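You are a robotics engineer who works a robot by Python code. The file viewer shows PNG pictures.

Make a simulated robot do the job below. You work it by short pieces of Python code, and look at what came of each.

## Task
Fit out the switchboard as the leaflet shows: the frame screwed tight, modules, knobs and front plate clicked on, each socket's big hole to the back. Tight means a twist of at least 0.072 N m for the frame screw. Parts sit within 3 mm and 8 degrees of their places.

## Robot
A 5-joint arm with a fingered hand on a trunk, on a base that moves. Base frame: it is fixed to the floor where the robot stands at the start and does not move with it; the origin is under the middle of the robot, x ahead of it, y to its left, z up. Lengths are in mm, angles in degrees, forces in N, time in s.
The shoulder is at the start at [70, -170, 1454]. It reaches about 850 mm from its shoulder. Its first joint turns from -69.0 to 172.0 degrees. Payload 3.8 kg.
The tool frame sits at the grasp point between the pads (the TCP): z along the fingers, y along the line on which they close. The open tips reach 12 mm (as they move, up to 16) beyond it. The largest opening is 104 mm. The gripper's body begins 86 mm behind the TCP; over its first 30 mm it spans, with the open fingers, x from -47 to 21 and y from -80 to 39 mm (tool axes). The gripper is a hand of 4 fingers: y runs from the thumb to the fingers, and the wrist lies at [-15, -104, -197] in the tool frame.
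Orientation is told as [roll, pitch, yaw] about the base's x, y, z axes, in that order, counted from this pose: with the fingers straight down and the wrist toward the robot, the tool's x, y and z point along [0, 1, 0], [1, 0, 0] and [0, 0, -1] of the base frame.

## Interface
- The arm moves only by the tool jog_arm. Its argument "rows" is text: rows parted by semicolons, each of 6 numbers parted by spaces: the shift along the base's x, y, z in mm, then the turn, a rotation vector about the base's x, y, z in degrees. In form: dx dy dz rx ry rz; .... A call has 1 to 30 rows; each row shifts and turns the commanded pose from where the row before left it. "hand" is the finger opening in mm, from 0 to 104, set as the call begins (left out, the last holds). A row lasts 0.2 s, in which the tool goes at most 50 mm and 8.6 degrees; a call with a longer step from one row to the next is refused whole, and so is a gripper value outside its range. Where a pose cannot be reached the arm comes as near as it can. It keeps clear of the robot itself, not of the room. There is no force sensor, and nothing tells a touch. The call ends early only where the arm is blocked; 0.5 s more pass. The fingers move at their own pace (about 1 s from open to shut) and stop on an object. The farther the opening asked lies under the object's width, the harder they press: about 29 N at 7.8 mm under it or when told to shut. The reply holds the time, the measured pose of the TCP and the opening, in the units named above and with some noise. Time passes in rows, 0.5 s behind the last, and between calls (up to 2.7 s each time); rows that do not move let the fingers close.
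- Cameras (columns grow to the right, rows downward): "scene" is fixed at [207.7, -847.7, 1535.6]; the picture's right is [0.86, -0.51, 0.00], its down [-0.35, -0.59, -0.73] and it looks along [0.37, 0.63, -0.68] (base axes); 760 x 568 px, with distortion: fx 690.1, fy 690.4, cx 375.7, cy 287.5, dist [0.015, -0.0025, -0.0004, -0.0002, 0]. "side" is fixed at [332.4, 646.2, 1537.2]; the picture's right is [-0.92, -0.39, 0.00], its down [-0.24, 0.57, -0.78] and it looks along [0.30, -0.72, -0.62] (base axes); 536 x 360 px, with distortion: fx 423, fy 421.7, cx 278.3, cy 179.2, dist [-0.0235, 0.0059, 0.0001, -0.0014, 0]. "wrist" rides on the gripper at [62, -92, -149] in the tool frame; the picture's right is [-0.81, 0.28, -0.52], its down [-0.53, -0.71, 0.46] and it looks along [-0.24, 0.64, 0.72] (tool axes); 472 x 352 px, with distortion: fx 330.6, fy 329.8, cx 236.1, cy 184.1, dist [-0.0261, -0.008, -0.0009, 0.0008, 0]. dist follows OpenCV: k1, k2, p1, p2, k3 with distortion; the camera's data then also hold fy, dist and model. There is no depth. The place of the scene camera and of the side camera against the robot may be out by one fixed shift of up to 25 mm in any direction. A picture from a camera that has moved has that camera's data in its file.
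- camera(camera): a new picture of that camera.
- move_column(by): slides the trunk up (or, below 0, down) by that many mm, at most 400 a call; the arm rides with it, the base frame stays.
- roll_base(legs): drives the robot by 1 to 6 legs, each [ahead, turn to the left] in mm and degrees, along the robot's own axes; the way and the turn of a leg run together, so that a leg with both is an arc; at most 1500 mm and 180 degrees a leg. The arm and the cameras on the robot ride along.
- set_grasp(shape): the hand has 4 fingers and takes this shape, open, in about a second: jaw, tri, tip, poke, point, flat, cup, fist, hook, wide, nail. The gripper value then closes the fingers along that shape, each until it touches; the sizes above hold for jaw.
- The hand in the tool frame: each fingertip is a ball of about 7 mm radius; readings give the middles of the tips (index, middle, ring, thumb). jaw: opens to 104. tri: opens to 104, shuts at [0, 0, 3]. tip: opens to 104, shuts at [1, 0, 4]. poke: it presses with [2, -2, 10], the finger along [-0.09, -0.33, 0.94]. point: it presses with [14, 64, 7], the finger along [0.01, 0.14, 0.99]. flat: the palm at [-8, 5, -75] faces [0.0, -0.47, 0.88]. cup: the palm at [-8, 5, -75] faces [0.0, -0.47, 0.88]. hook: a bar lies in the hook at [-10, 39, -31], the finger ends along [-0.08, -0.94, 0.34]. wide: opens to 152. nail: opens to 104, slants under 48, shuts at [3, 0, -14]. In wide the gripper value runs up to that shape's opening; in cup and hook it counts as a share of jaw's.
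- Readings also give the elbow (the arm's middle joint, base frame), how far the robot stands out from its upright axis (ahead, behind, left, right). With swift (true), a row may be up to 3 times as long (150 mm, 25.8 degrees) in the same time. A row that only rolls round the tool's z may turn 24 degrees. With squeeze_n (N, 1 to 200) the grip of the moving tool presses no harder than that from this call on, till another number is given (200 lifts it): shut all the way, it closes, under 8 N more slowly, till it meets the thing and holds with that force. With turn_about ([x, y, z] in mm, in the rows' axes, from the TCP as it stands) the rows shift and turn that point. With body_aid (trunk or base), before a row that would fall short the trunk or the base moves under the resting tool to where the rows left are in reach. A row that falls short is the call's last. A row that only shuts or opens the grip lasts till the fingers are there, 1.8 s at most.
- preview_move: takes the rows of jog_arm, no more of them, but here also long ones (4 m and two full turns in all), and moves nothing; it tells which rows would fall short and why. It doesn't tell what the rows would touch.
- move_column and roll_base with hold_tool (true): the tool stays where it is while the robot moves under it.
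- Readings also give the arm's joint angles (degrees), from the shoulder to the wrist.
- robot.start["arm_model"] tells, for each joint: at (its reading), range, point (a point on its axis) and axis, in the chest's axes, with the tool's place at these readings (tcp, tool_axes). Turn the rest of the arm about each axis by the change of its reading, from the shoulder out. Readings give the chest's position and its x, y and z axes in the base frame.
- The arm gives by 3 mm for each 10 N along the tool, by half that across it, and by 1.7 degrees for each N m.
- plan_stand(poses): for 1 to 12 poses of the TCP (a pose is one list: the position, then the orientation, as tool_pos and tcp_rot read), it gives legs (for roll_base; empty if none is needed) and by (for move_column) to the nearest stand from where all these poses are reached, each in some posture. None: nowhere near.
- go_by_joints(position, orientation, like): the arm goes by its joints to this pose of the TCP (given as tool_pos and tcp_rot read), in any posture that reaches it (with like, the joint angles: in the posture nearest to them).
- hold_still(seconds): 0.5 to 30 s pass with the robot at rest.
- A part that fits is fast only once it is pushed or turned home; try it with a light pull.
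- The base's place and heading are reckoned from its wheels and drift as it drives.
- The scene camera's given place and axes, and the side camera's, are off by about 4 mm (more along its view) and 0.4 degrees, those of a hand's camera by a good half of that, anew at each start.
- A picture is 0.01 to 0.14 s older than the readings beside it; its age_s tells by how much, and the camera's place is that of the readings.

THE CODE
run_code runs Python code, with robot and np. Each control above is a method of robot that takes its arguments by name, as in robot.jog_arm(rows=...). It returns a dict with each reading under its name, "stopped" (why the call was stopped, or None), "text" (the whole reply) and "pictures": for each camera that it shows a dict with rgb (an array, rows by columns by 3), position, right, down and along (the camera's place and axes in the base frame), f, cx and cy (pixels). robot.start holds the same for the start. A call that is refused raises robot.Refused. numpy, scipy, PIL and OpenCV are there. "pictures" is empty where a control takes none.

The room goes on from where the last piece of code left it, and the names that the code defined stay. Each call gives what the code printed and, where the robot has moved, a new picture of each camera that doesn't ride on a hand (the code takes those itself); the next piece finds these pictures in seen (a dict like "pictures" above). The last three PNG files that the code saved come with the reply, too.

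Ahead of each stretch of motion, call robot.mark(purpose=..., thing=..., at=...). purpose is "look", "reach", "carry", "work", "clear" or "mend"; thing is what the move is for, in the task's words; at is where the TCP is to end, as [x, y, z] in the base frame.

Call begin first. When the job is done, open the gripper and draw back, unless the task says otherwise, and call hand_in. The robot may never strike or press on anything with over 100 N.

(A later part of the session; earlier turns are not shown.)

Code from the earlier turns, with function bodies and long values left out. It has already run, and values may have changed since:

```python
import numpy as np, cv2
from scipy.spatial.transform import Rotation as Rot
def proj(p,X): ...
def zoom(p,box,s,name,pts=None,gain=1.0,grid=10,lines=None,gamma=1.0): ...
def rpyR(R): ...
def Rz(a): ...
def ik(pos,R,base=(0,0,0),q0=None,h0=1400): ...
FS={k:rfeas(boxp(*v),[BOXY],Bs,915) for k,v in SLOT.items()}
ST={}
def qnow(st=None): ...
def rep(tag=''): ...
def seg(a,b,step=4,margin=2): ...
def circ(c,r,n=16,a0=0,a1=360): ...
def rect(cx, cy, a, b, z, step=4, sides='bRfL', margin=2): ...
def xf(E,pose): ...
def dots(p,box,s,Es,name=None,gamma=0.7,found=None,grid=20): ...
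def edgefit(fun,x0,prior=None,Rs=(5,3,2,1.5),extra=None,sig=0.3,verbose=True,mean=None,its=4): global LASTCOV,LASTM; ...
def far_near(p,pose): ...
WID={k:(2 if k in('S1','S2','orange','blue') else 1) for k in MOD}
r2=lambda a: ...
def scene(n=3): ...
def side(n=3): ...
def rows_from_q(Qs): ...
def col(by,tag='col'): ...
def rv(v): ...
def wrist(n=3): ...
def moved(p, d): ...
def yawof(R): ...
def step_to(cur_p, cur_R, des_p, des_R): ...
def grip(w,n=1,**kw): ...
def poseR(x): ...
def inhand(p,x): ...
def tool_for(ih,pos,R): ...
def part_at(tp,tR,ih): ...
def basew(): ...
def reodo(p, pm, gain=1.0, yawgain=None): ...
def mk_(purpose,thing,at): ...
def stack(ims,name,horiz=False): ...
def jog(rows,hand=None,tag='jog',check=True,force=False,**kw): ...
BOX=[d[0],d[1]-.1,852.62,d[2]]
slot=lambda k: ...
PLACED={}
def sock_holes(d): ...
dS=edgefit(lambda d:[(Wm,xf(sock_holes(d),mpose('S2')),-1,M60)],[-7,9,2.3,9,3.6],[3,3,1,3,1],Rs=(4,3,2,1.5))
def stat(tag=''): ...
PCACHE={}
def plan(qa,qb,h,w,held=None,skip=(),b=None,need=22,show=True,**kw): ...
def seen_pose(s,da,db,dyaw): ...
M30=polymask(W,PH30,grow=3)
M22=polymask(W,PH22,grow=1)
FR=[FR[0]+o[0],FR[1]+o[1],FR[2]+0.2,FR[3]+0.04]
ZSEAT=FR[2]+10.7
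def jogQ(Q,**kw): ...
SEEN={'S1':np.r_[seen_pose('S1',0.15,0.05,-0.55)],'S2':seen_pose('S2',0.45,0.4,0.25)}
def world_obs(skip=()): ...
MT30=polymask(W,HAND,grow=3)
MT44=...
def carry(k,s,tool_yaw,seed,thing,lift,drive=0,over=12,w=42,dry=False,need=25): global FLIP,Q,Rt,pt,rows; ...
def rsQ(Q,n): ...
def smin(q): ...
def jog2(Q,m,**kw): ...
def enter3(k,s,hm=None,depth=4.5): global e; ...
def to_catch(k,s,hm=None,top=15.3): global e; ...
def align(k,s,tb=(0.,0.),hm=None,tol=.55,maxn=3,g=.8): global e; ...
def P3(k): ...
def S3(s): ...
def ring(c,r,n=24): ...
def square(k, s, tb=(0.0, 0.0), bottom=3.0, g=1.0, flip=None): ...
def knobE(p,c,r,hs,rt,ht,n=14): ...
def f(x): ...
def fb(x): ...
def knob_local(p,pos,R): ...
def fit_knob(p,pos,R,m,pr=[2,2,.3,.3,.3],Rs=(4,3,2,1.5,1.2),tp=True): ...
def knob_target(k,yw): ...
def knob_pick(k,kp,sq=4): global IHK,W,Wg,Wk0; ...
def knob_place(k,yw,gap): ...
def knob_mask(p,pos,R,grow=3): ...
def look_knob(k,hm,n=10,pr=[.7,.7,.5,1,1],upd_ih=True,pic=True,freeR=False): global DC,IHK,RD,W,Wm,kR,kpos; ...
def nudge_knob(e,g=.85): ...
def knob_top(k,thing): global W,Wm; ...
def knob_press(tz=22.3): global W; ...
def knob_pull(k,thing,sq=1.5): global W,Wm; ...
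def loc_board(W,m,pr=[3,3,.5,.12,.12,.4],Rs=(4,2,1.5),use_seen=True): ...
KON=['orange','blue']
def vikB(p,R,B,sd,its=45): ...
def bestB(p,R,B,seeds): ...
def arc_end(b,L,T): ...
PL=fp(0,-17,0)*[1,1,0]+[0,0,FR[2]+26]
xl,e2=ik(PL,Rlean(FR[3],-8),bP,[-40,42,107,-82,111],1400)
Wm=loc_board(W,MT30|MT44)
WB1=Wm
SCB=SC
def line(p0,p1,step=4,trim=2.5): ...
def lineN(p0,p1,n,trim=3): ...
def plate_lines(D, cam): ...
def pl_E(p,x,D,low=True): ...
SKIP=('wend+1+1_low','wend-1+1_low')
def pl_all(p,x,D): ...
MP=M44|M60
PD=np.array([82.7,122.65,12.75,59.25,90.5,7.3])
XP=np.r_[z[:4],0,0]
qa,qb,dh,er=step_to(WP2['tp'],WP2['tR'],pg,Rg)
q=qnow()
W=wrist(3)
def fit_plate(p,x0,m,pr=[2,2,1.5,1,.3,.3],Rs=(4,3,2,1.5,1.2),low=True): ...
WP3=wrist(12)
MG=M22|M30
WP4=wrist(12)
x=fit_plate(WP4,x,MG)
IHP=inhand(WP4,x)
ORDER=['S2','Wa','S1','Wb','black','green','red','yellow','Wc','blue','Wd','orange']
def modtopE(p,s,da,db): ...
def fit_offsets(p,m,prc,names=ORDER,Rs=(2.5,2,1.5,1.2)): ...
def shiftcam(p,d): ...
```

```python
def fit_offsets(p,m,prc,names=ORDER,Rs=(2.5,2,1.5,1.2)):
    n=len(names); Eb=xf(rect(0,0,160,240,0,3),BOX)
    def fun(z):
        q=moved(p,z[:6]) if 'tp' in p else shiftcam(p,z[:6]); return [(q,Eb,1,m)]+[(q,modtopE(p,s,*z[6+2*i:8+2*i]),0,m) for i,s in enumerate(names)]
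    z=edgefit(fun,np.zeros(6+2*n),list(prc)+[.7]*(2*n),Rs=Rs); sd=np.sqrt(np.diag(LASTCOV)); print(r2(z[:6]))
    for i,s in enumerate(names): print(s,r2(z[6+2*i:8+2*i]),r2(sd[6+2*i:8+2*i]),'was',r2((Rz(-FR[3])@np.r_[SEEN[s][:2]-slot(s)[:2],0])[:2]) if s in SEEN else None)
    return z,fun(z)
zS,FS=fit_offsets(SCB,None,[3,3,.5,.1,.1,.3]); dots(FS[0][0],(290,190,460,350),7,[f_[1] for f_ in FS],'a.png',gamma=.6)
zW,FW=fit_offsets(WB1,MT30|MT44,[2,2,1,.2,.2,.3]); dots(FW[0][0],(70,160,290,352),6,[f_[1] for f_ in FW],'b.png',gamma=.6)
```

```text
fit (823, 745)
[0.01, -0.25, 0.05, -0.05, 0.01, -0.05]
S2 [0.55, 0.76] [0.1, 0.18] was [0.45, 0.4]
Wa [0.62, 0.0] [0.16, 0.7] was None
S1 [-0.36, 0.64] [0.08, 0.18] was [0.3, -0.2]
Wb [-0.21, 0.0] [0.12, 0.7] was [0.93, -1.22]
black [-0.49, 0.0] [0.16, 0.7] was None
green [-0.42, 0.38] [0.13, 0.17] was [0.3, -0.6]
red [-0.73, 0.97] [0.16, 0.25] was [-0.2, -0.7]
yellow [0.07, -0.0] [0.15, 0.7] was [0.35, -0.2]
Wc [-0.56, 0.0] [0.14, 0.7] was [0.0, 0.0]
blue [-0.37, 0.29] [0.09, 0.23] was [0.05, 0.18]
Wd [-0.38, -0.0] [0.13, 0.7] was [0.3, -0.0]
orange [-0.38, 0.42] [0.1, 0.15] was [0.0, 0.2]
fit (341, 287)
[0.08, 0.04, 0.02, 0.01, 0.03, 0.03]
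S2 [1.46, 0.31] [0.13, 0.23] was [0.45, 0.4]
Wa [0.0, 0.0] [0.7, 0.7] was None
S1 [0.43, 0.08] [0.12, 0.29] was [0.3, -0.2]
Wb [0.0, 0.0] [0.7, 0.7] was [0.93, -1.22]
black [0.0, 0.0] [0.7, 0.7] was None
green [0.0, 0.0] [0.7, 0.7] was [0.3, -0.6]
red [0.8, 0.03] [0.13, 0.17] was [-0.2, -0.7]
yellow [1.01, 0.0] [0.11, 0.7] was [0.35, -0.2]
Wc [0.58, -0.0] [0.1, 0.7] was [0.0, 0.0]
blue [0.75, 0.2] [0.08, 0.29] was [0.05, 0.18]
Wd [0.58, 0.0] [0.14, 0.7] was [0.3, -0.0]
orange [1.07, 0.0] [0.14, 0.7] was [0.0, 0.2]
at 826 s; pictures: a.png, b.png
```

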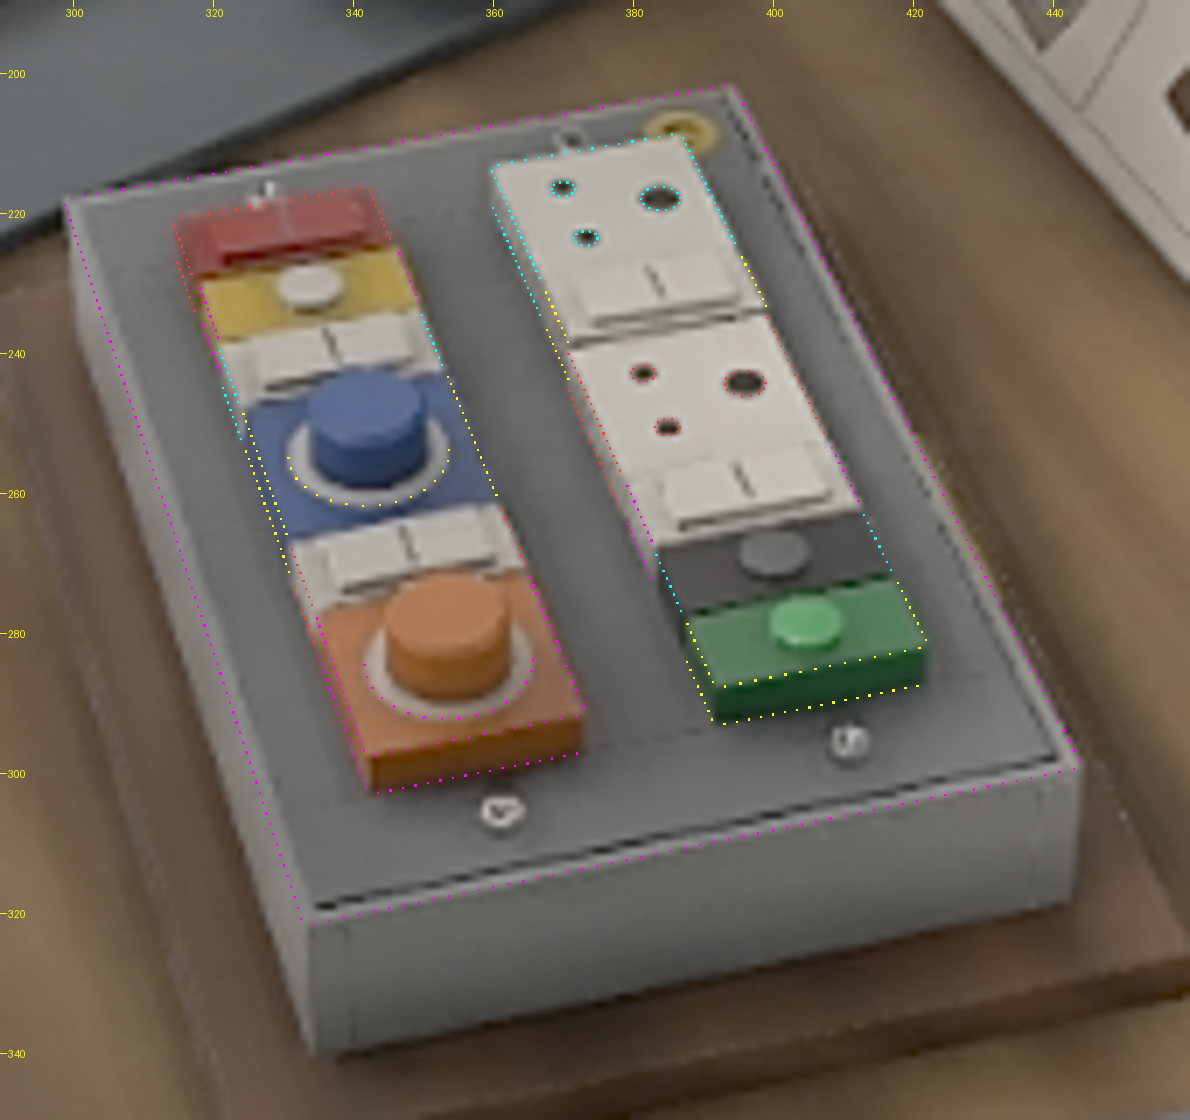

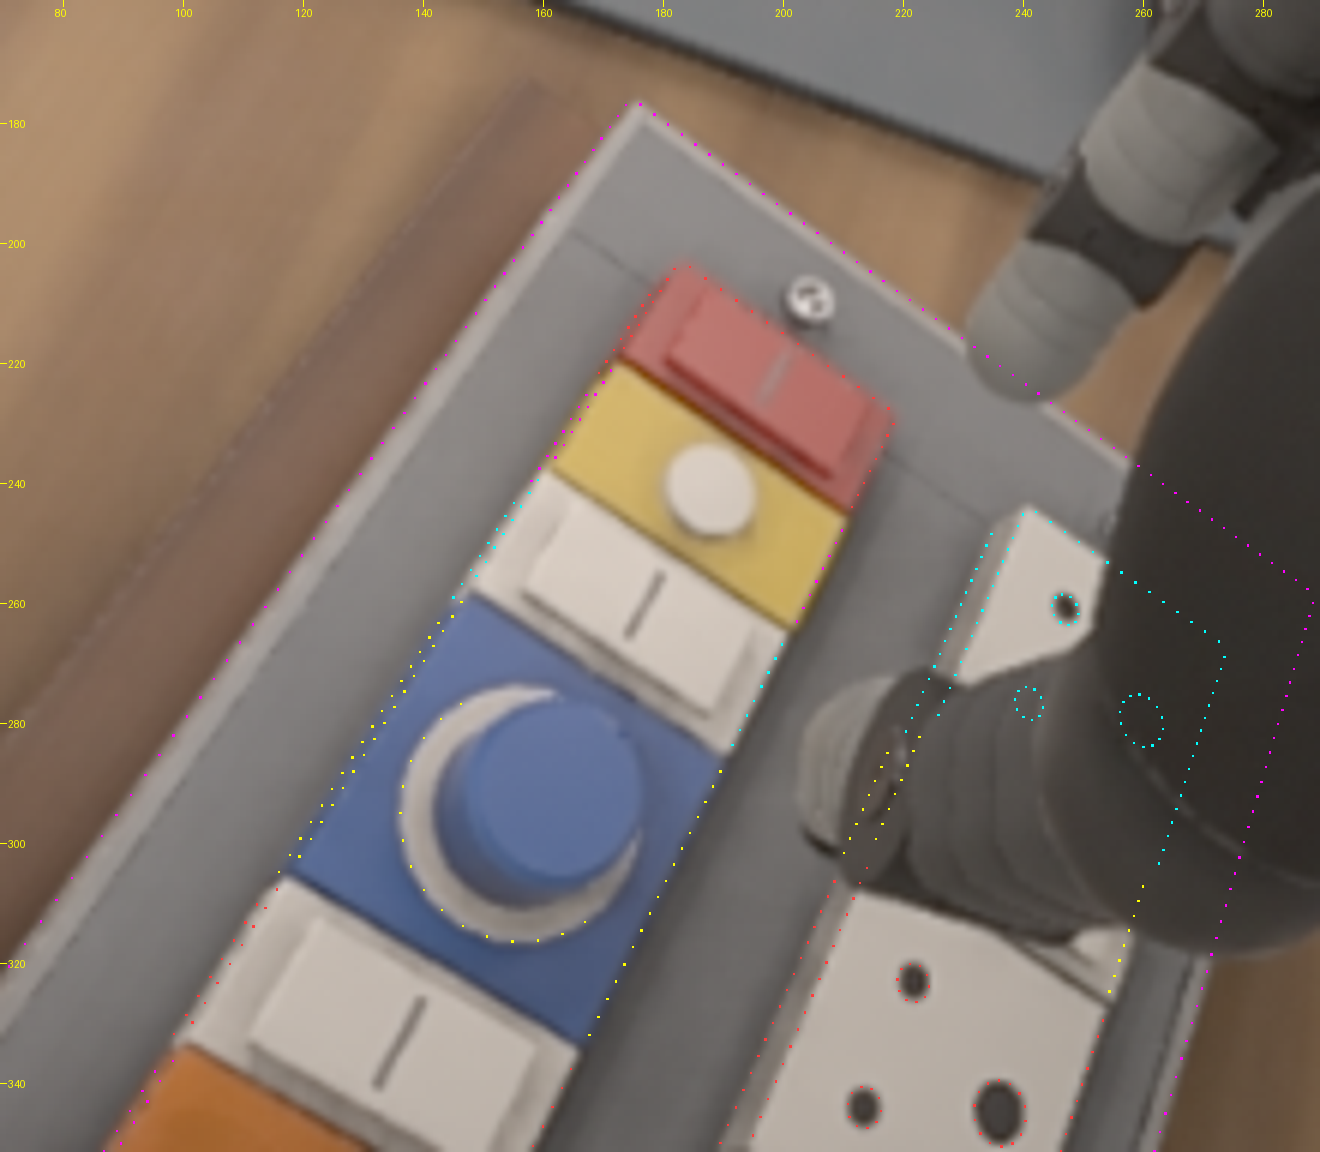

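```python
OFFS={'S2':(.8,.2),'Wa':(1.,0),'S1':(-.15,.1),'Wb':(.2,0),'black':(-.1,0),'green':(0,-.2),'red':(-.15,0),'yellow':(.33,0),'Wc':(-.2,0),'blue':(0,0),'Wd':(-.1,0),'orange':(.1,0)}
for s,o in OFFS.items(): SEEN[s]=seen_pose(s,*o,0)
robot.mark(**mk_('carry','front plate',PL))
col(18); stat()
def plate_in_hand(n=12,pr=[1.5,1.5,1.5,1.5,1.5,1.5],Rs=(6,4,3,2,1.5,1.2),m=None):
    global W
    W=wrist(n); x0=part_at(W['tp'],W['tR'],IHP); x=fit_plate(W,x0,MG if m is None else m,pr=pr,Rs=Rs); ih=inhand(W,x)
    print('tcp in plate',r2(poseR(x).T@(W['tp']-x[:3])),'turn in hand (a,b,z axes)',r2(np.degrees(Rot.from_matrix(IHP[1].T@ih[1]).as_rotvec()))); return x,ih
x,ih=plate_in_hand()
dots(W,(0,20,400,352),3,[pl_all(W,x,PD)],'a.png',gamma=.5)
```

```text
t 826.8 z 848.1 rot [0.0, -0.1, 6.5] gap 21.6 tips [9.0, 16.6, 3.7] [-9.1, 17.1, 2.4] [0.3, -19.0, 3.0] trunk 185.0
fit [(207, 194)]
plate [747.53, 192.86, 848.59, 5.95, -1.93, 0.07] sd [0.04, 0.07, 0.07, 0.03, 0.05, 0.06]
tcp in plate [0.45, -16.92, -0.88] turn in hand (a,b,z axes) [-1.87, -0.09, -0.58]
at 827 s; pictures: scene, side, a.png
```

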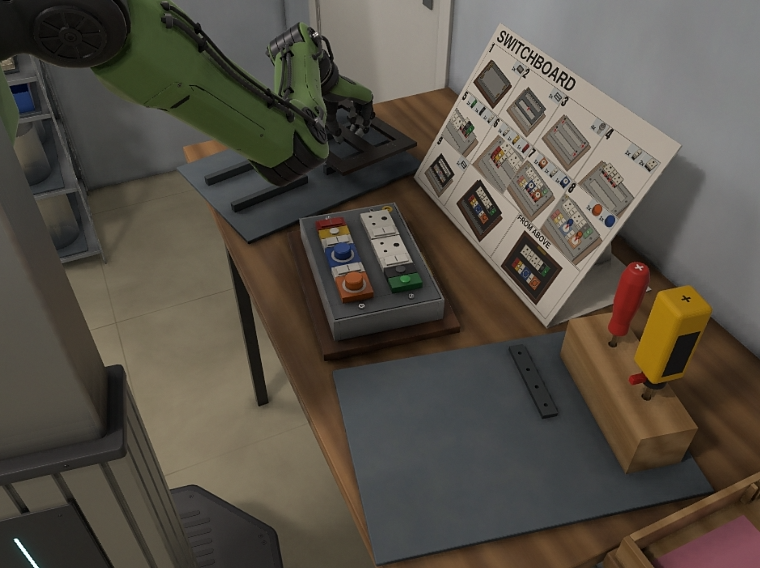

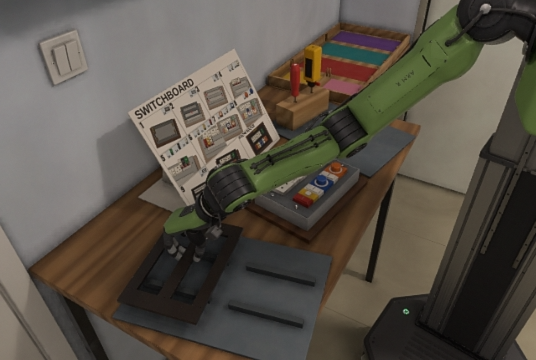

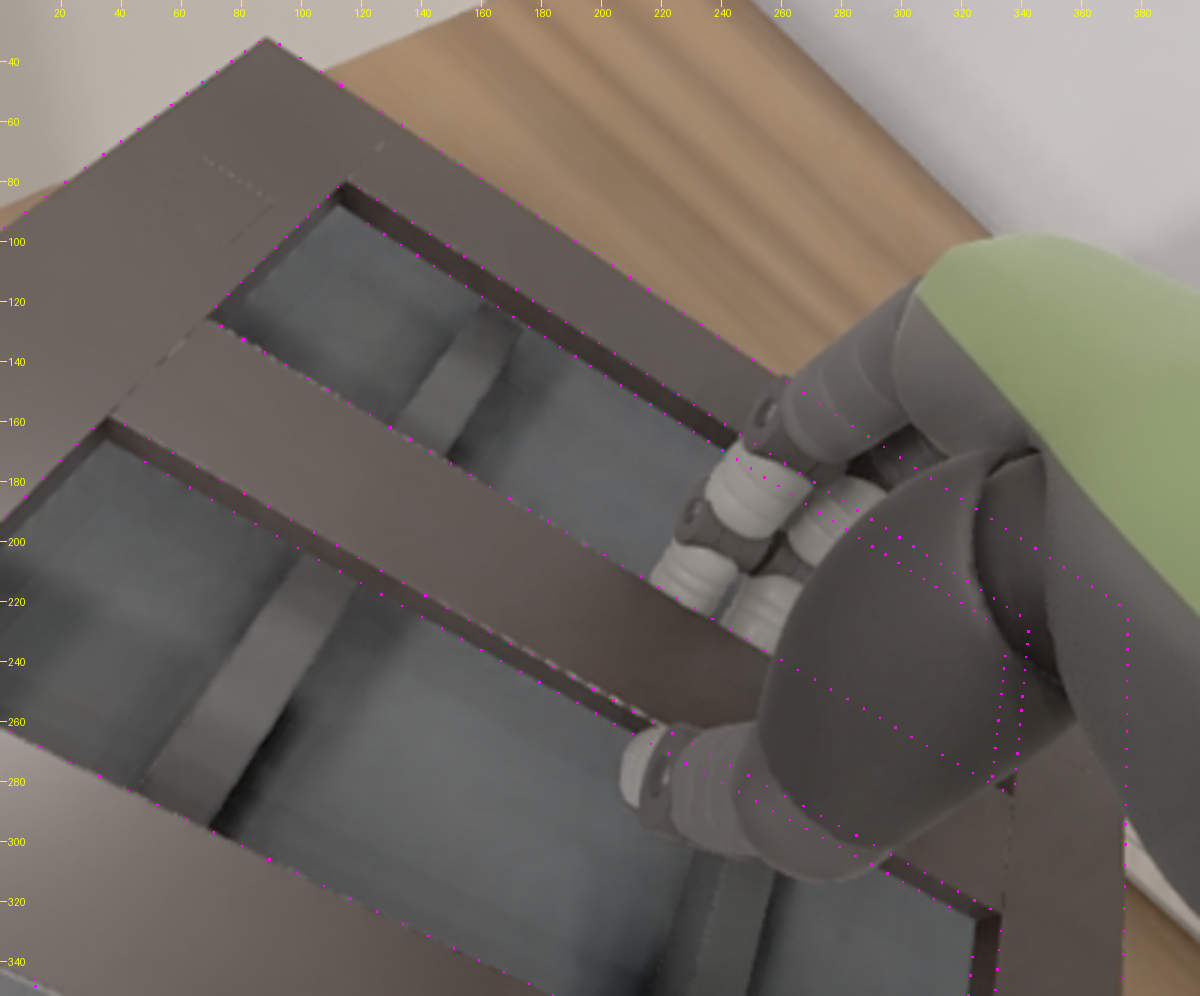

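```python
IHP=ih; TH=7.7
def plate_goal(z90,sa=.4,sb=.2,th=None,dyaw=0):
    th=TH if th is None else th; R=Rz(FR[3]+dyaw)@rv([-th,0,0]); pt_=np.r_[FR[:2],FR[2]]+Rz(FR[3])@[sa,90.5+sb,z90]; return pt_-R@[0,90.5,-PD[5]],R
def plate_sph():
    P=np.array([[a,b,-3.6] for a in (-79,-40,0,40,79) for b in np.linspace(-119,119,9) if abs(a)>70 or abs(b)>110 or a==0]); return np.c_[P@IHP[1].T+IHP[0],np.full(len(P),6.)]
pt,Rt=tool_for(IHP,*plate_goal(4)); xl,e_=ik(pt,Rt,basew(),xl[:5],1400); print(pt,rpyR(Rt),xl,e_)
H1=1484; PCACHE.clear()
_wo1=world_obs
def world_obs(skip=()): return [o for o in _wo1(skip) if o[0]!='plate']
Q,rows,viol=plan(qnow(),xl[:5],H1,24,held=plate_sph(),need=35,show=1)
```

```text
[ 597.  -168.5  878.1] [ -5.7  -0.1 -14.4] [ -44.9   44.4  111.4  -81.   115.9 1423.7] 0.00719809132028507
plan cost 7.8 viol 0.0 rows 13 maxstep 37 mm 1.9 deg 6.2 joint
   0 [ 751.  177. 1032.] tilt 0 [ 20.  34.  72. -76.  62.] 81 held leaflet
   1 [ 744.  160. 1024.] tilt 1 [ 16.  35.  75. -77.  65.] 78 held leaflet
   2 [ 736.  138. 1015.] tilt 1 [ 11.  36.  79. -78.  68.] 79 held leaflet
   3 [ 726.  113. 1005.] tilt 2 [  6.  37.  84. -79.  73.] 84 held leaflet
   4 [713.  85. 994.] tilt 2 [  0.  38.  88. -80.  78.] 89 held leaflet
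   5 [700.  54. 984.] tilt 2 [ -6.  39.  92. -81.  83.] 96 held leaflet
   6 [686.  22. 974.] tilt 3 [-12.  40.  97. -81.  88.] 102 held red
   7 [671. -10. 966.] tilt 3 [-18.  41. 100. -82.  93.] 87 held blue-shaft
   8 [656. -42. 958.] tilt 3 [-24.  42. 103. -82.  98.] 76 held blue-shaft
   9 [641. -73. 952.] tilt 4 [-29.  43. 106. -82. 103.] 69 held blue-shaft
   10 [ 628. -102.  947.] tilt 4 [-34.  44. 108. -82. 107.] 63 held blue-shaft
   11 [ 616. -129.  943.] tilt 5 [-39.  44. 109. -82. 110.] 56 tip blue-shaft
   12 [ 605. -151.  940.] tilt 5 [-42.  44. 111. -81. 114.] 50 tip blue-shaft
   13 [ 597. -169.  938.] tilt 6 [-45.  44. 111. -81. 116.] 48 tip blue-shaft
at 827 s; pictures: none, as the robot has not moved
```

```python
col(H1-ST['chest position'][2]); stat()
Qa=np.array([np.interp(np.linspace(0,len(Q)-1,18),np.arange(len(Q)),Q[:,j]) for j in range(5)]).T; Qa+=(qnow()-Qa[0])*np.linspace(1,0,len(Qa))[:,None]
jogQ(Qa); rep()
x,ih=plate_in_hand(); WP5=W
zoom(W,(0,0,472,352),3,'a.png',gamma=.55)
```

```text
t 829.4 z 1029.5 rot [0.0, -0.2, 6.5] gap 21.6 tips [9.0, 16.6, 3.7] [-9.1, 17.1, 2.4] [0.3, -19.0, 3.0] trunk 3.0
 t 833.2 tcp [593.4, -165.0, 939.7] [-5.4, -0.1, -13.9] gap 21.6 q [-45.5  45.  112.1 -81.  116.6] h 1482.2 base [ 111.1 -194.6   75.4] model err [1.2 1.  0.3] [0.07, 0.09, 0.07] 
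fit [(202, 184)]
plate [600.42, -152.06, 937.61, -14.74, -8.47, -0.19] sd [0.05, 0.07, 0.07, 0.03, 0.06, 0.06]
tcp in plate [0.48, -17.24, -0.72] turn in hand (a,b,z axes) [-1.06, -0.22, -0.25]
at 833 s; pictures: scene, side, a.png
```

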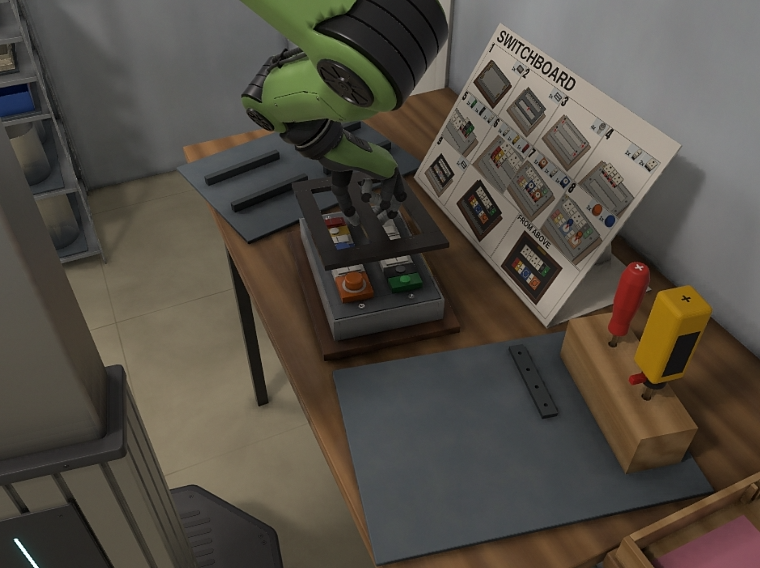

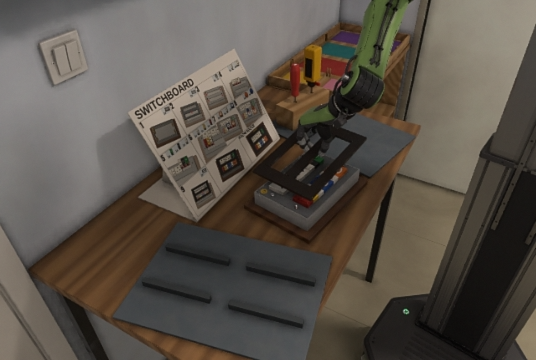

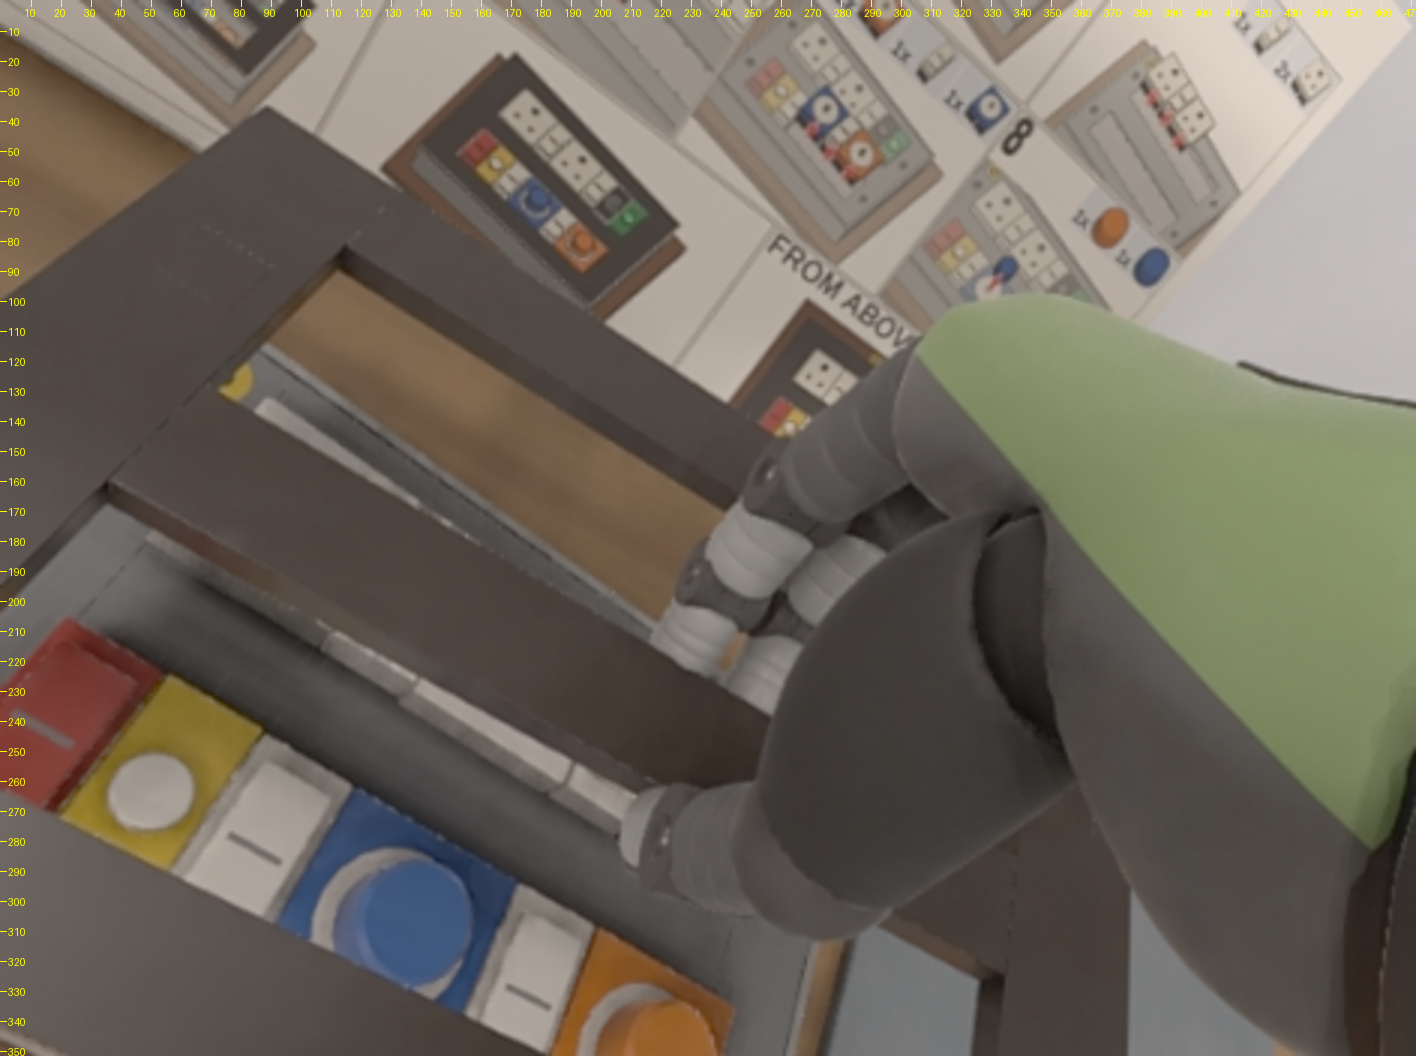

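```python
IHP=ih
def polyfill(p,P):
    m=np.zeros(p['rgb'].shape[:2],np.uint8); D=np.vstack([np.linspace(P[i],P[(i+1)%len(P)],12,endpoint=False) for i in range(len(P))]); cv2.fillPoly(m,[np.round(proj(p,D)*8).astype(np.int32)],1,shift=3); return m>0
def plate_mask(p,x,grow=2):
    R=poseR(x); A,Bh,a1,a2,wl,T=PD
    def q(a0,a1_,b0,b1,z): return np.array([[a0,b0,z],[a1_,b0,z],[a1_,b1,z],[a0,b1,z]])@R.T+x[:3]
    m=polyfill(p,q(-A,A,-Bh,Bh,0))|polyfill(p,q(-A,A,-Bh,Bh,-T))
    for s in (1,-1): m&=~(polyfill(p,q(s*a1,s*a2,-wl,wl,0))&polyfill(p,q(s*a1,s*a2,-wl,wl,-T)))
    return cv2.dilate(m.astype(np.uint8),np.ones((2*grow+1,2*grow+1),np.uint8))>0
def board_E(p):
    L=[]
    for s in ORDER:
        if s!='black': L.append(modtopE(p,s,*OFFS[s]))
    for b_ in (67.5,45,22.5,-22.5,-45): L.append(xf(seg((-58,b_,10.7),(-14,b_,10.7),4),FR))
    return np.vstack(L)
def loc_through(p,m,pr=[3,3,1,.15,.15,.4],Rs=(5,3,2,1.5,1.2),cam=None):
    for k_ in KON: m=m|knob_mask(p,np.r_[SEEN[k_][:2],ZSEAT],np.eye(3),grow=2)
    E=board_E(p); Eb=xf(rect(0,0,160,240,0,3),BOX); mv=moved if cam is None else cam
    d=edgefit(lambda d:[(mv(p,d),E,0,m),(mv(p,d),Eb,1,m)],np.zeros(6),pr,Rs=Rs); q=mv(p,d); q['E']=[E,Eb]; q['m']=m; print('loc',r2(d),'sd',r2(np.sqrt(np.diag(LASTCOV)))); return q
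def rel_plate(x):
    R=poseR(x); Rf=Rz(FR[3]); o={}
    for n_,b_ in (('left',90.5),('right',-90.5)): o[n_]=Rf.T@(x[:3]+R@[0,b_,-PD[5]]-FR[:3])-[0,b_,0]
    n=Rf.T@R[:,2]; yaw=np.degrees(np.arctan2(-(Rf.T@R[:,1])[0],(Rf.T@R[:,1])[1]))
    print('left window end',r2(o['left']),'right',r2(o['right']),'yaw',r2(yaw),'lean to a,b',r2(np.degrees(np.arcsin(n[:2])))); return o['left'],yaw,np.degrees(np.arcsin(n[:2]))
def look_plate(n=12,pic=True,pr=[1.5,1.5,1.5,1.5,1.5,1.5],Rs=(6,4,3,2,1.5,1.2),upd_ih=True,m=None):
    global W,Wm,IHP,XPL,REL
    m=MG if m is None else m
    x,ih=plate_in_hand(n,pr,Rs,m)
    if upd_ih: IHP=ih
    Wm=loc_through(W,m|plate_mask(W,x)); XPL=part_at(Wm['tp'],Wm['tR'],ih); REL=rel_plate(XPL); print('tcp over frame',r2(Wm['tp'][2]-FR[2]),'odo',r2(W['tp'][2]-FR[2]))
    if pic:
        Es=[]
        for E in Wm['E']:
            uv=proj(Wm,E[:,:3]).round().astype(int); ok=(uv[:,0]>=0)&(uv[:,0]<472)&(uv[:,1]>=0)&(uv[:,1]<352); ok[ok]&=~Wm['m'][uv[ok,1],uv[ok,0]]
            if ok.any(): Es.append(E[ok])
        dots(Wm,(0,60,350,352),4.5,Es+[pl_all(Wm,XPL,PD)],'a.png',gamma=.55)
look_plate()
```

```text
fit [(200, 181)]
plate [600.42, -152.05, 937.61, -14.74, -8.47, -0.19] sd [0.04, 0.06, 0.07, 0.03, 0.06, 0.06]
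tcp in plate [0.48, -17.26, -0.72] turn in hand (a,b,z axes) [-0.01, 0.0, 0.0]
fit [(215, 184), (51, 51)]
loc [-2.49, -0.21, 0.3, 0.02, 0.04, -0.09] sd [0.07, 0.09, 0.12, 0.07, 0.05, 0.04]
left window end [-2.15, -0.96, 64.06] right [-2.46, 1.02, 90.71] yaw -0.1 lean to a,b [-0.13, 8.47]
tcp over frame 86.44 odo 86.14
at 833 s; pictures: a.png
```

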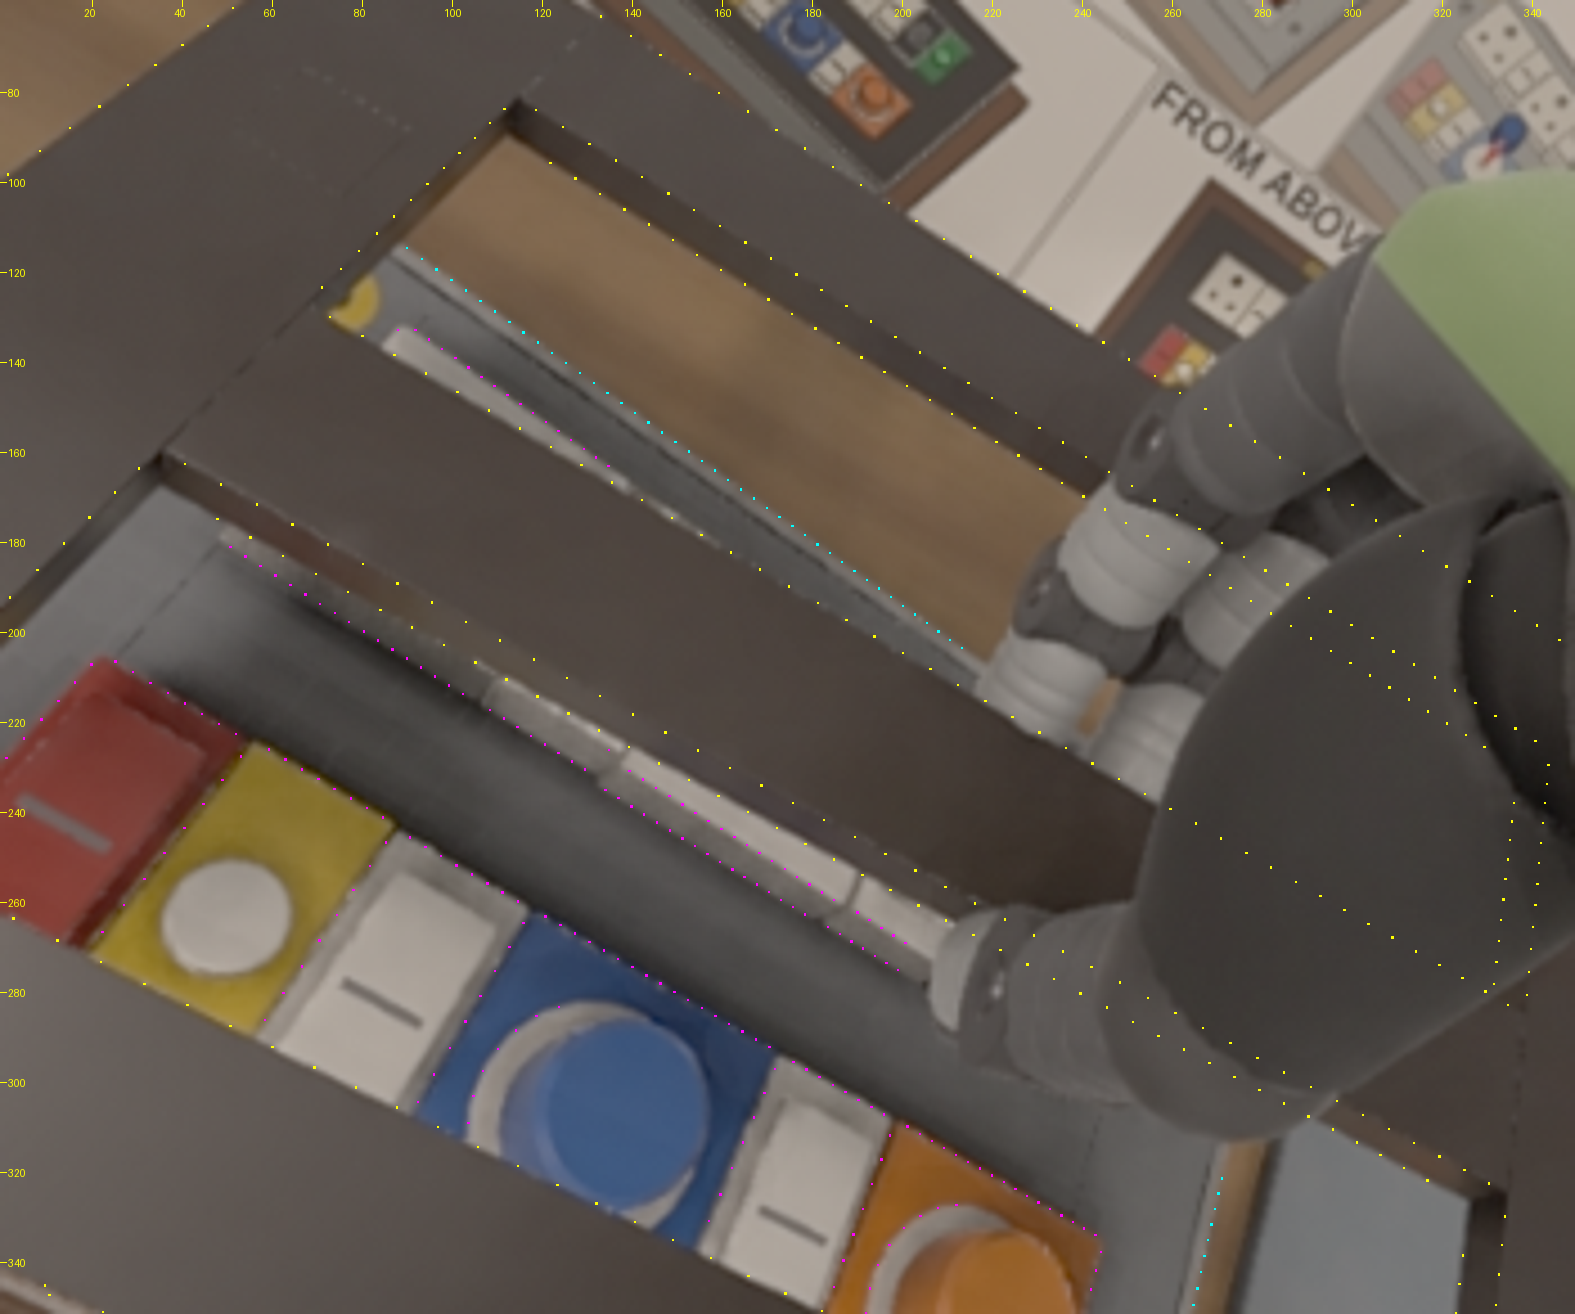

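```python
import inspect
print(OFFS); print(SEEN); print(TH, PD, FR)
look_plate()
rep()
```

```text
{'S2': (0.8, 0.2), 'Wa': (1.0, 0), 'S1': (-0.15, 0.1), 'Wb': (0.2, 0), 'black': (-0.1, 0), 'green': (0, -0.2), 'red': (-0.15, 0), 'yellow': (0.33, 0), 'Wc': (-0.2, 0), 'blue': (0, 0), 'Wd': (-0.1, 0), 'orange': (0.1, 0)}
{'S2': array([652.7, -97.8, 864. , -14.7]), 'S1': array([ 634.6, -162.9,  864. ,  -14.7]), 'Wb': array([ 626.3, -195.8,  864. ,  -14.7]), 'green': array([ 614.7, -239.4,  864. ,  -14.7]), 'yellow': array([579.7, -90.5, 864. , -14.7]), 'red': array([585. , -68.6, 864. , -14.7]), 'Wc': array([ 573.5, -112.1,  864. ,  -14.7]), 'orange': array([ 548. , -210.1,  864. ,  -14.7]), 'blue': array([ 565.1, -144.8,  864. ,  -14.7]), 'Wd': array([ 556.4, -177.4,  864. ,  -14.7]), 'Wa': array([ 644.3, -130.7,  864. ,  -14.7]), 'black': array([ 620.3, -217.5,  864. ,  -14.7])}
7.7 [ 82.7 122.7  12.8  59.2  90.5   7.3] [np.float64(599.9242699799796), np.float64(-153.9255993303474), 853.3000000000001, np.float64(-14.738285705484126)]
fit [(201, 183)]
plate [600.43, -152.04, 937.61, -14.74, -8.48, -0.2] sd [0.04, 0.07, 0.07, 0.03, 0.06, 0.06]
tcp in plate [0.48, -17.27, -0.72] turn in hand (a,b,z axes) [-0.01, -0.01, -0.0]
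fit [(215, 185), (51, 51)]
loc [-2.49, -0.21, 0.3, 0.02, 0.04, -0.09] sd [0.07, 0.09, 0.12, 0.07, 0.05, 0.04]
left window end [-2.15, -0.95, 64.05] right [-2.46, 1.03, 90.73] yaw -0.1 lean to a,b [-0.14, 8.47]
tcp over frame 86.44 odo 86.14
 t 833.2 tcp [593.4, -165.0, 939.7] [-5.4, -0.1, -13.9] gap 21.6 q [-45.5  45.  112.1 -81.  116.6] h 1482.2 base [ 111.1 -194.6   75.4] model err [1.2 1.  0.3] [0.07, 0.09, 0.07]
at 833 s; pictures: a.png
```

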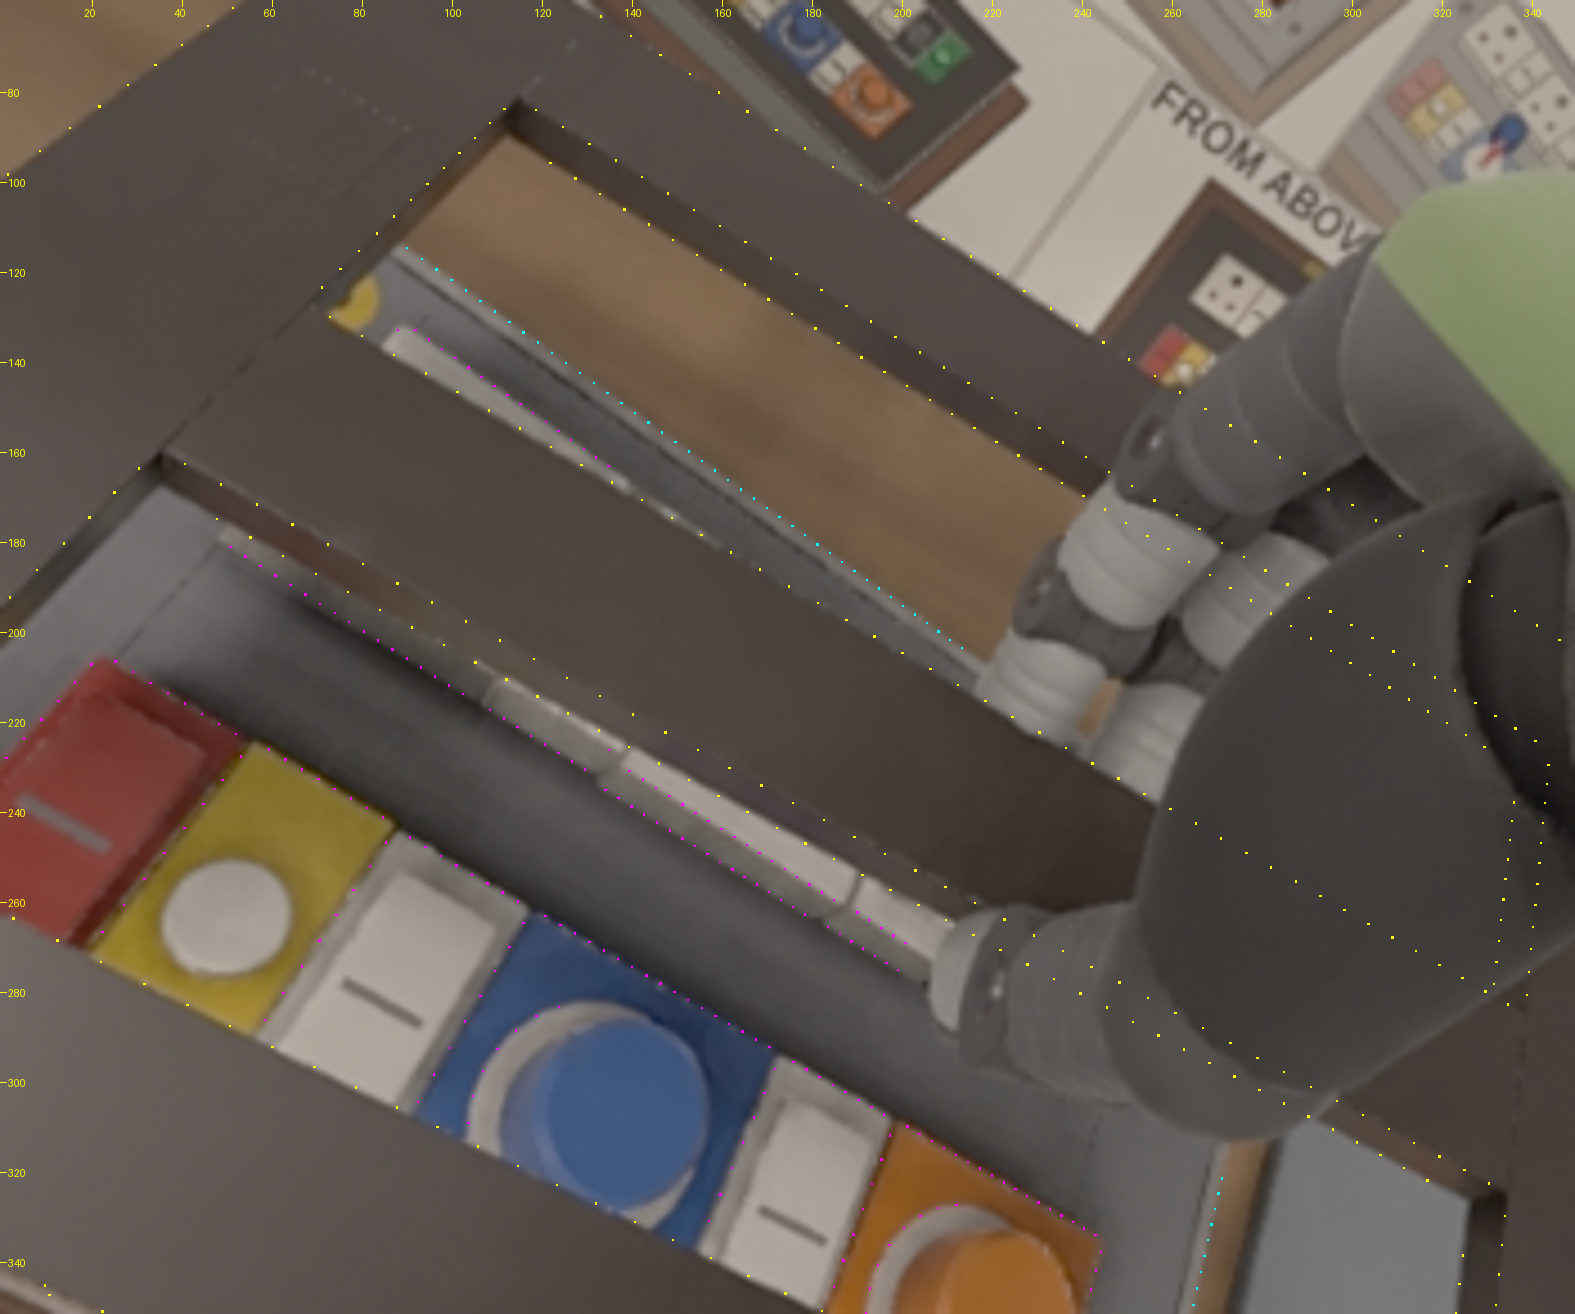

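```python
Sx=scene(4); Dx=side(4)
c=proj(Sx,np.array([FR[:3]]))[0]; d=proj(Dx,np.array([FR[:3]]))[0]; print(c,d)
i1=zoom(Sx,(c[0]-150,c[1]-140,c[0]+150,c[1]+90),4,None,gamma=.7,grid=20)
i2=zoom(Dx,(d[0]-90,d[1]-80,d[0]+90,d[1]+50),6.6,None,gamma=.7,grid=20)
stack([i1,i2],'b.png')
for z90 in (14,4):
  for th in (7.7,8.47):
    pg,Rg=plate_goal(z90,th=th); p,R=tool_for(IHP,pg,Rg)
    qa,qb,dz,e=step_to(Wm['tp'],Wm['tR'],p,R)
    print(z90,th,'tcp over',r2(p[2]-FR[2]),r2(qa),r2(qb),r2(dz),r2(e), r2(rows_from_q(np.array([qnow(),qnow()+qb-qa]))[0]))
print(ST['fingertips'])
```

```text
[366.2 255.7] [308.7 179.4]
14 7.7 tcp over 34.96 [-45.32, 44.67, 111.97, -80.85, 116.35] [-45.61, 45.01, 111.32, -79.33, 117.1] -49.38 0.01 [2.88, 0.15, -2.1, 0.79, -0.04, 0.08]
14 8.47 tcp over 36.38 [-45.32, 44.67, 111.97, -80.85, 116.35] [-44.67, 44.28, 110.61, -79.84, 115.7] -45.26 0.01 [2.99, 0.4, -4.78, 0.04, 0.14, 0.07]
4 7.7 tcp over 24.96 [-45.32, 44.67, 111.97, -80.85, 116.35] [-45.61, 45.01, 111.32, -79.33, 117.1] -59.38 0.01 [2.88, 0.15, -2.1, 0.79, -0.04, 0.08]
4 8.47 tcp over 26.38 [-45.32, 44.67, 111.97, -80.85, 116.35] [-44.67, 44.28, 110.61, -79.84, 115.7] -55.26 0.01 [2.99, 0.4, -4.78, 0.04, 0.14, 0.07]
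[[9.0, 16.6, 3.7], [-8.9, 15.9, 2.8], [-24.5, -3.5, -65.2], [0.3, -19.0, 3.0]]
at 833 s; pictures: b.png
```

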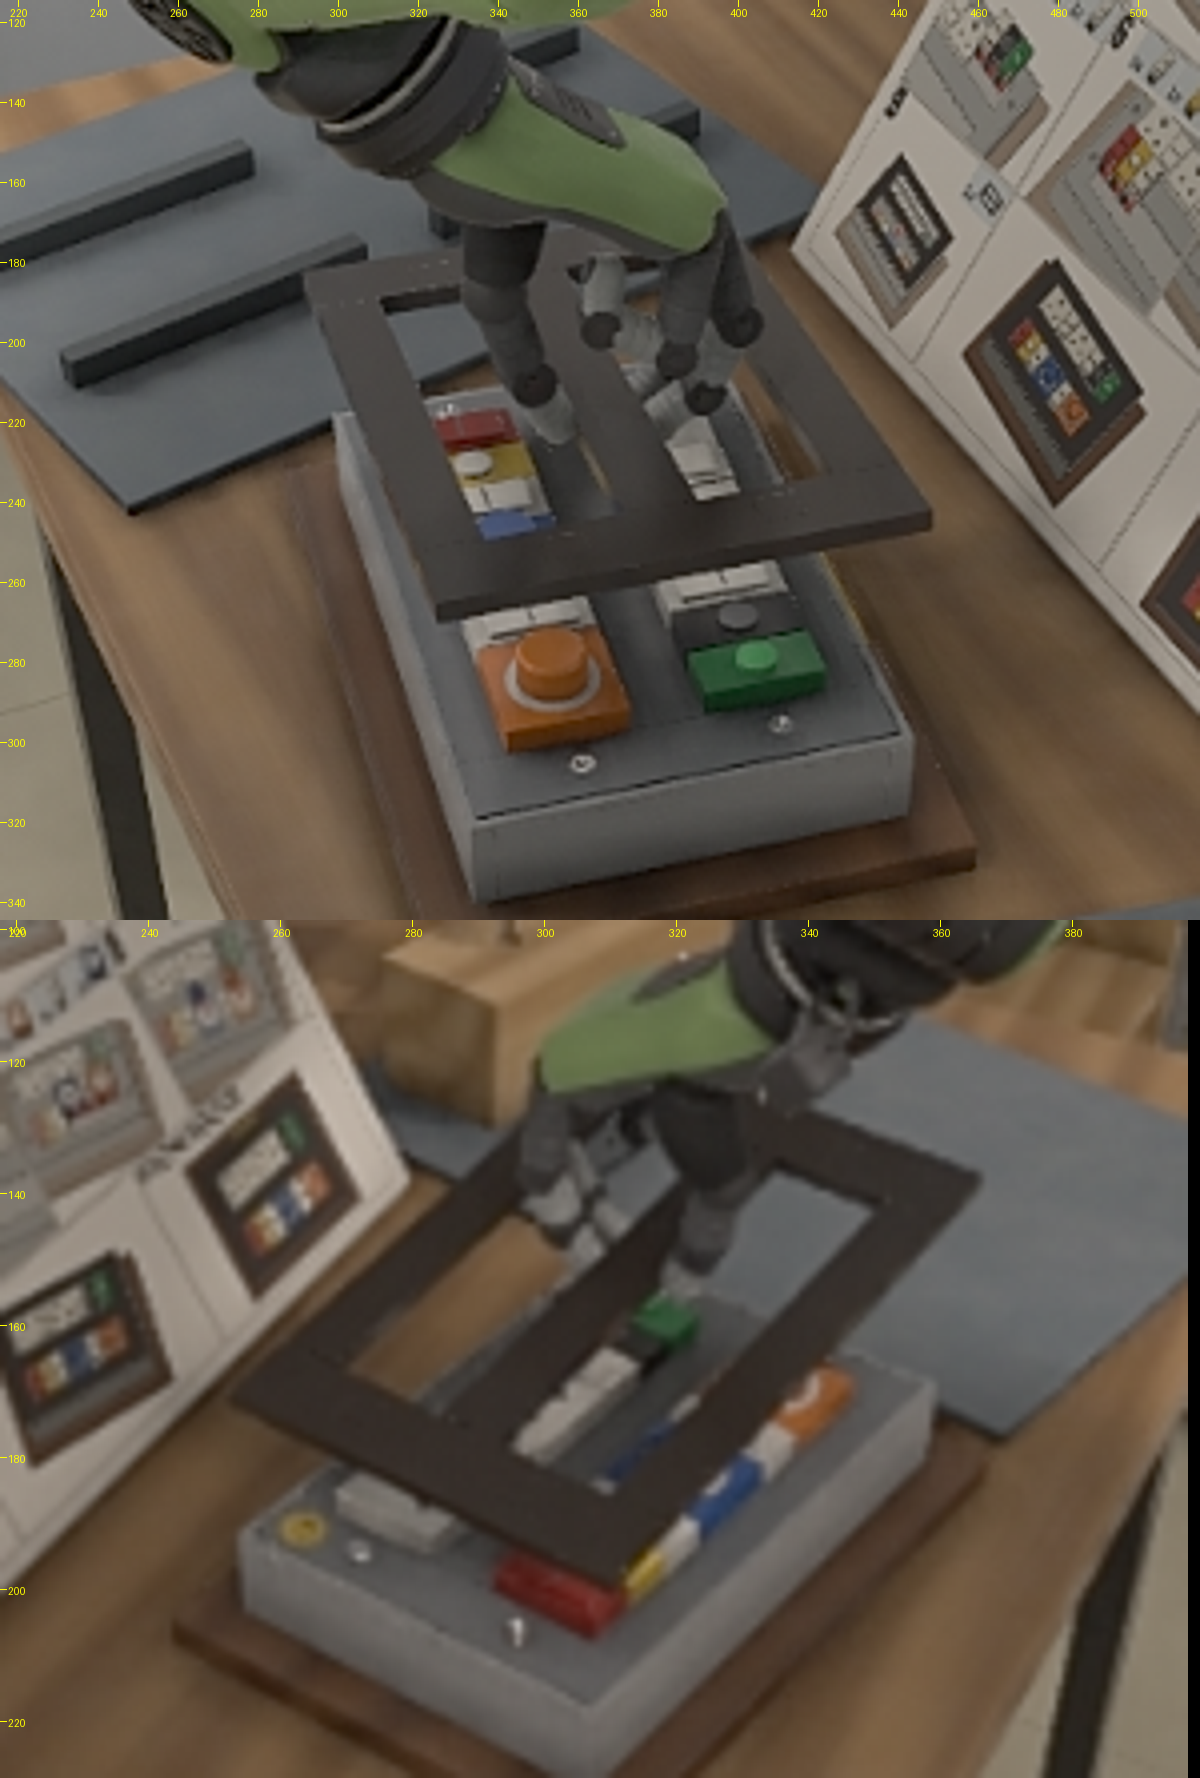

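```python
reodo(W,Wm,.6,.2)
pg,Rg=plate_goal(4); pend,_=tool_for(IHP,pg,Rg)
robot.mark(**mk_('carry','front plate',pend))
pg,Rg=plate_goal(14.5); p,R=tool_for(IHP,pg,Rg)
qa,qb,dz,e=step_to(Wm['tp'],Wm['tR'],p,R)
rows=rows_from_q(np.array([qnow(),qnow()+qb-qa])); print(r2(rows),dz)
jog(rows); col(dz); rep()
look_plate()
```

```text
[[2.85, 0.19, -2.12, 0.79, -0.04, 0.08]] -48.89031060847719
 t 834.9 tcp [595.1, -164.9, 888.2] [-4.8, 0.2, -14.0] gap 21.6 q [-45.4  44.8 110.8 -79.2 116.7] h 1436.9 base [ 112.2 -193.4   75.4] model err [-0.6  0.5 -0.6] [0.14, -0.0, -0.06] 
fit [(188, 180)]
plate [600.94, -152.67, 886.93, -14.71, -7.75, 0.25] sd [0.05, 0.07, 0.07, 0.03, 0.06, 0.06]
tcp in plate [0.49, -17.04, -0.76] turn in hand (a,b,z axes) [0.18, 0.13, 0.06]
fit [(190, 146), (11, 11)]
loc [-0.21, 0.35, 0.05, -0.04, -0.01, -0.02] sd [0.05, 0.04, 0.09, 0.05, 0.06, 0.03]
left window end [0.31, -0.06, 14.2] right [0.39, 1.6, 38.69] yaw 0.03 lean to a,b [0.23, 7.78]
tcp over frame 35.23 odo 35.17
at 835 s; pictures: scene, side, a.png
```

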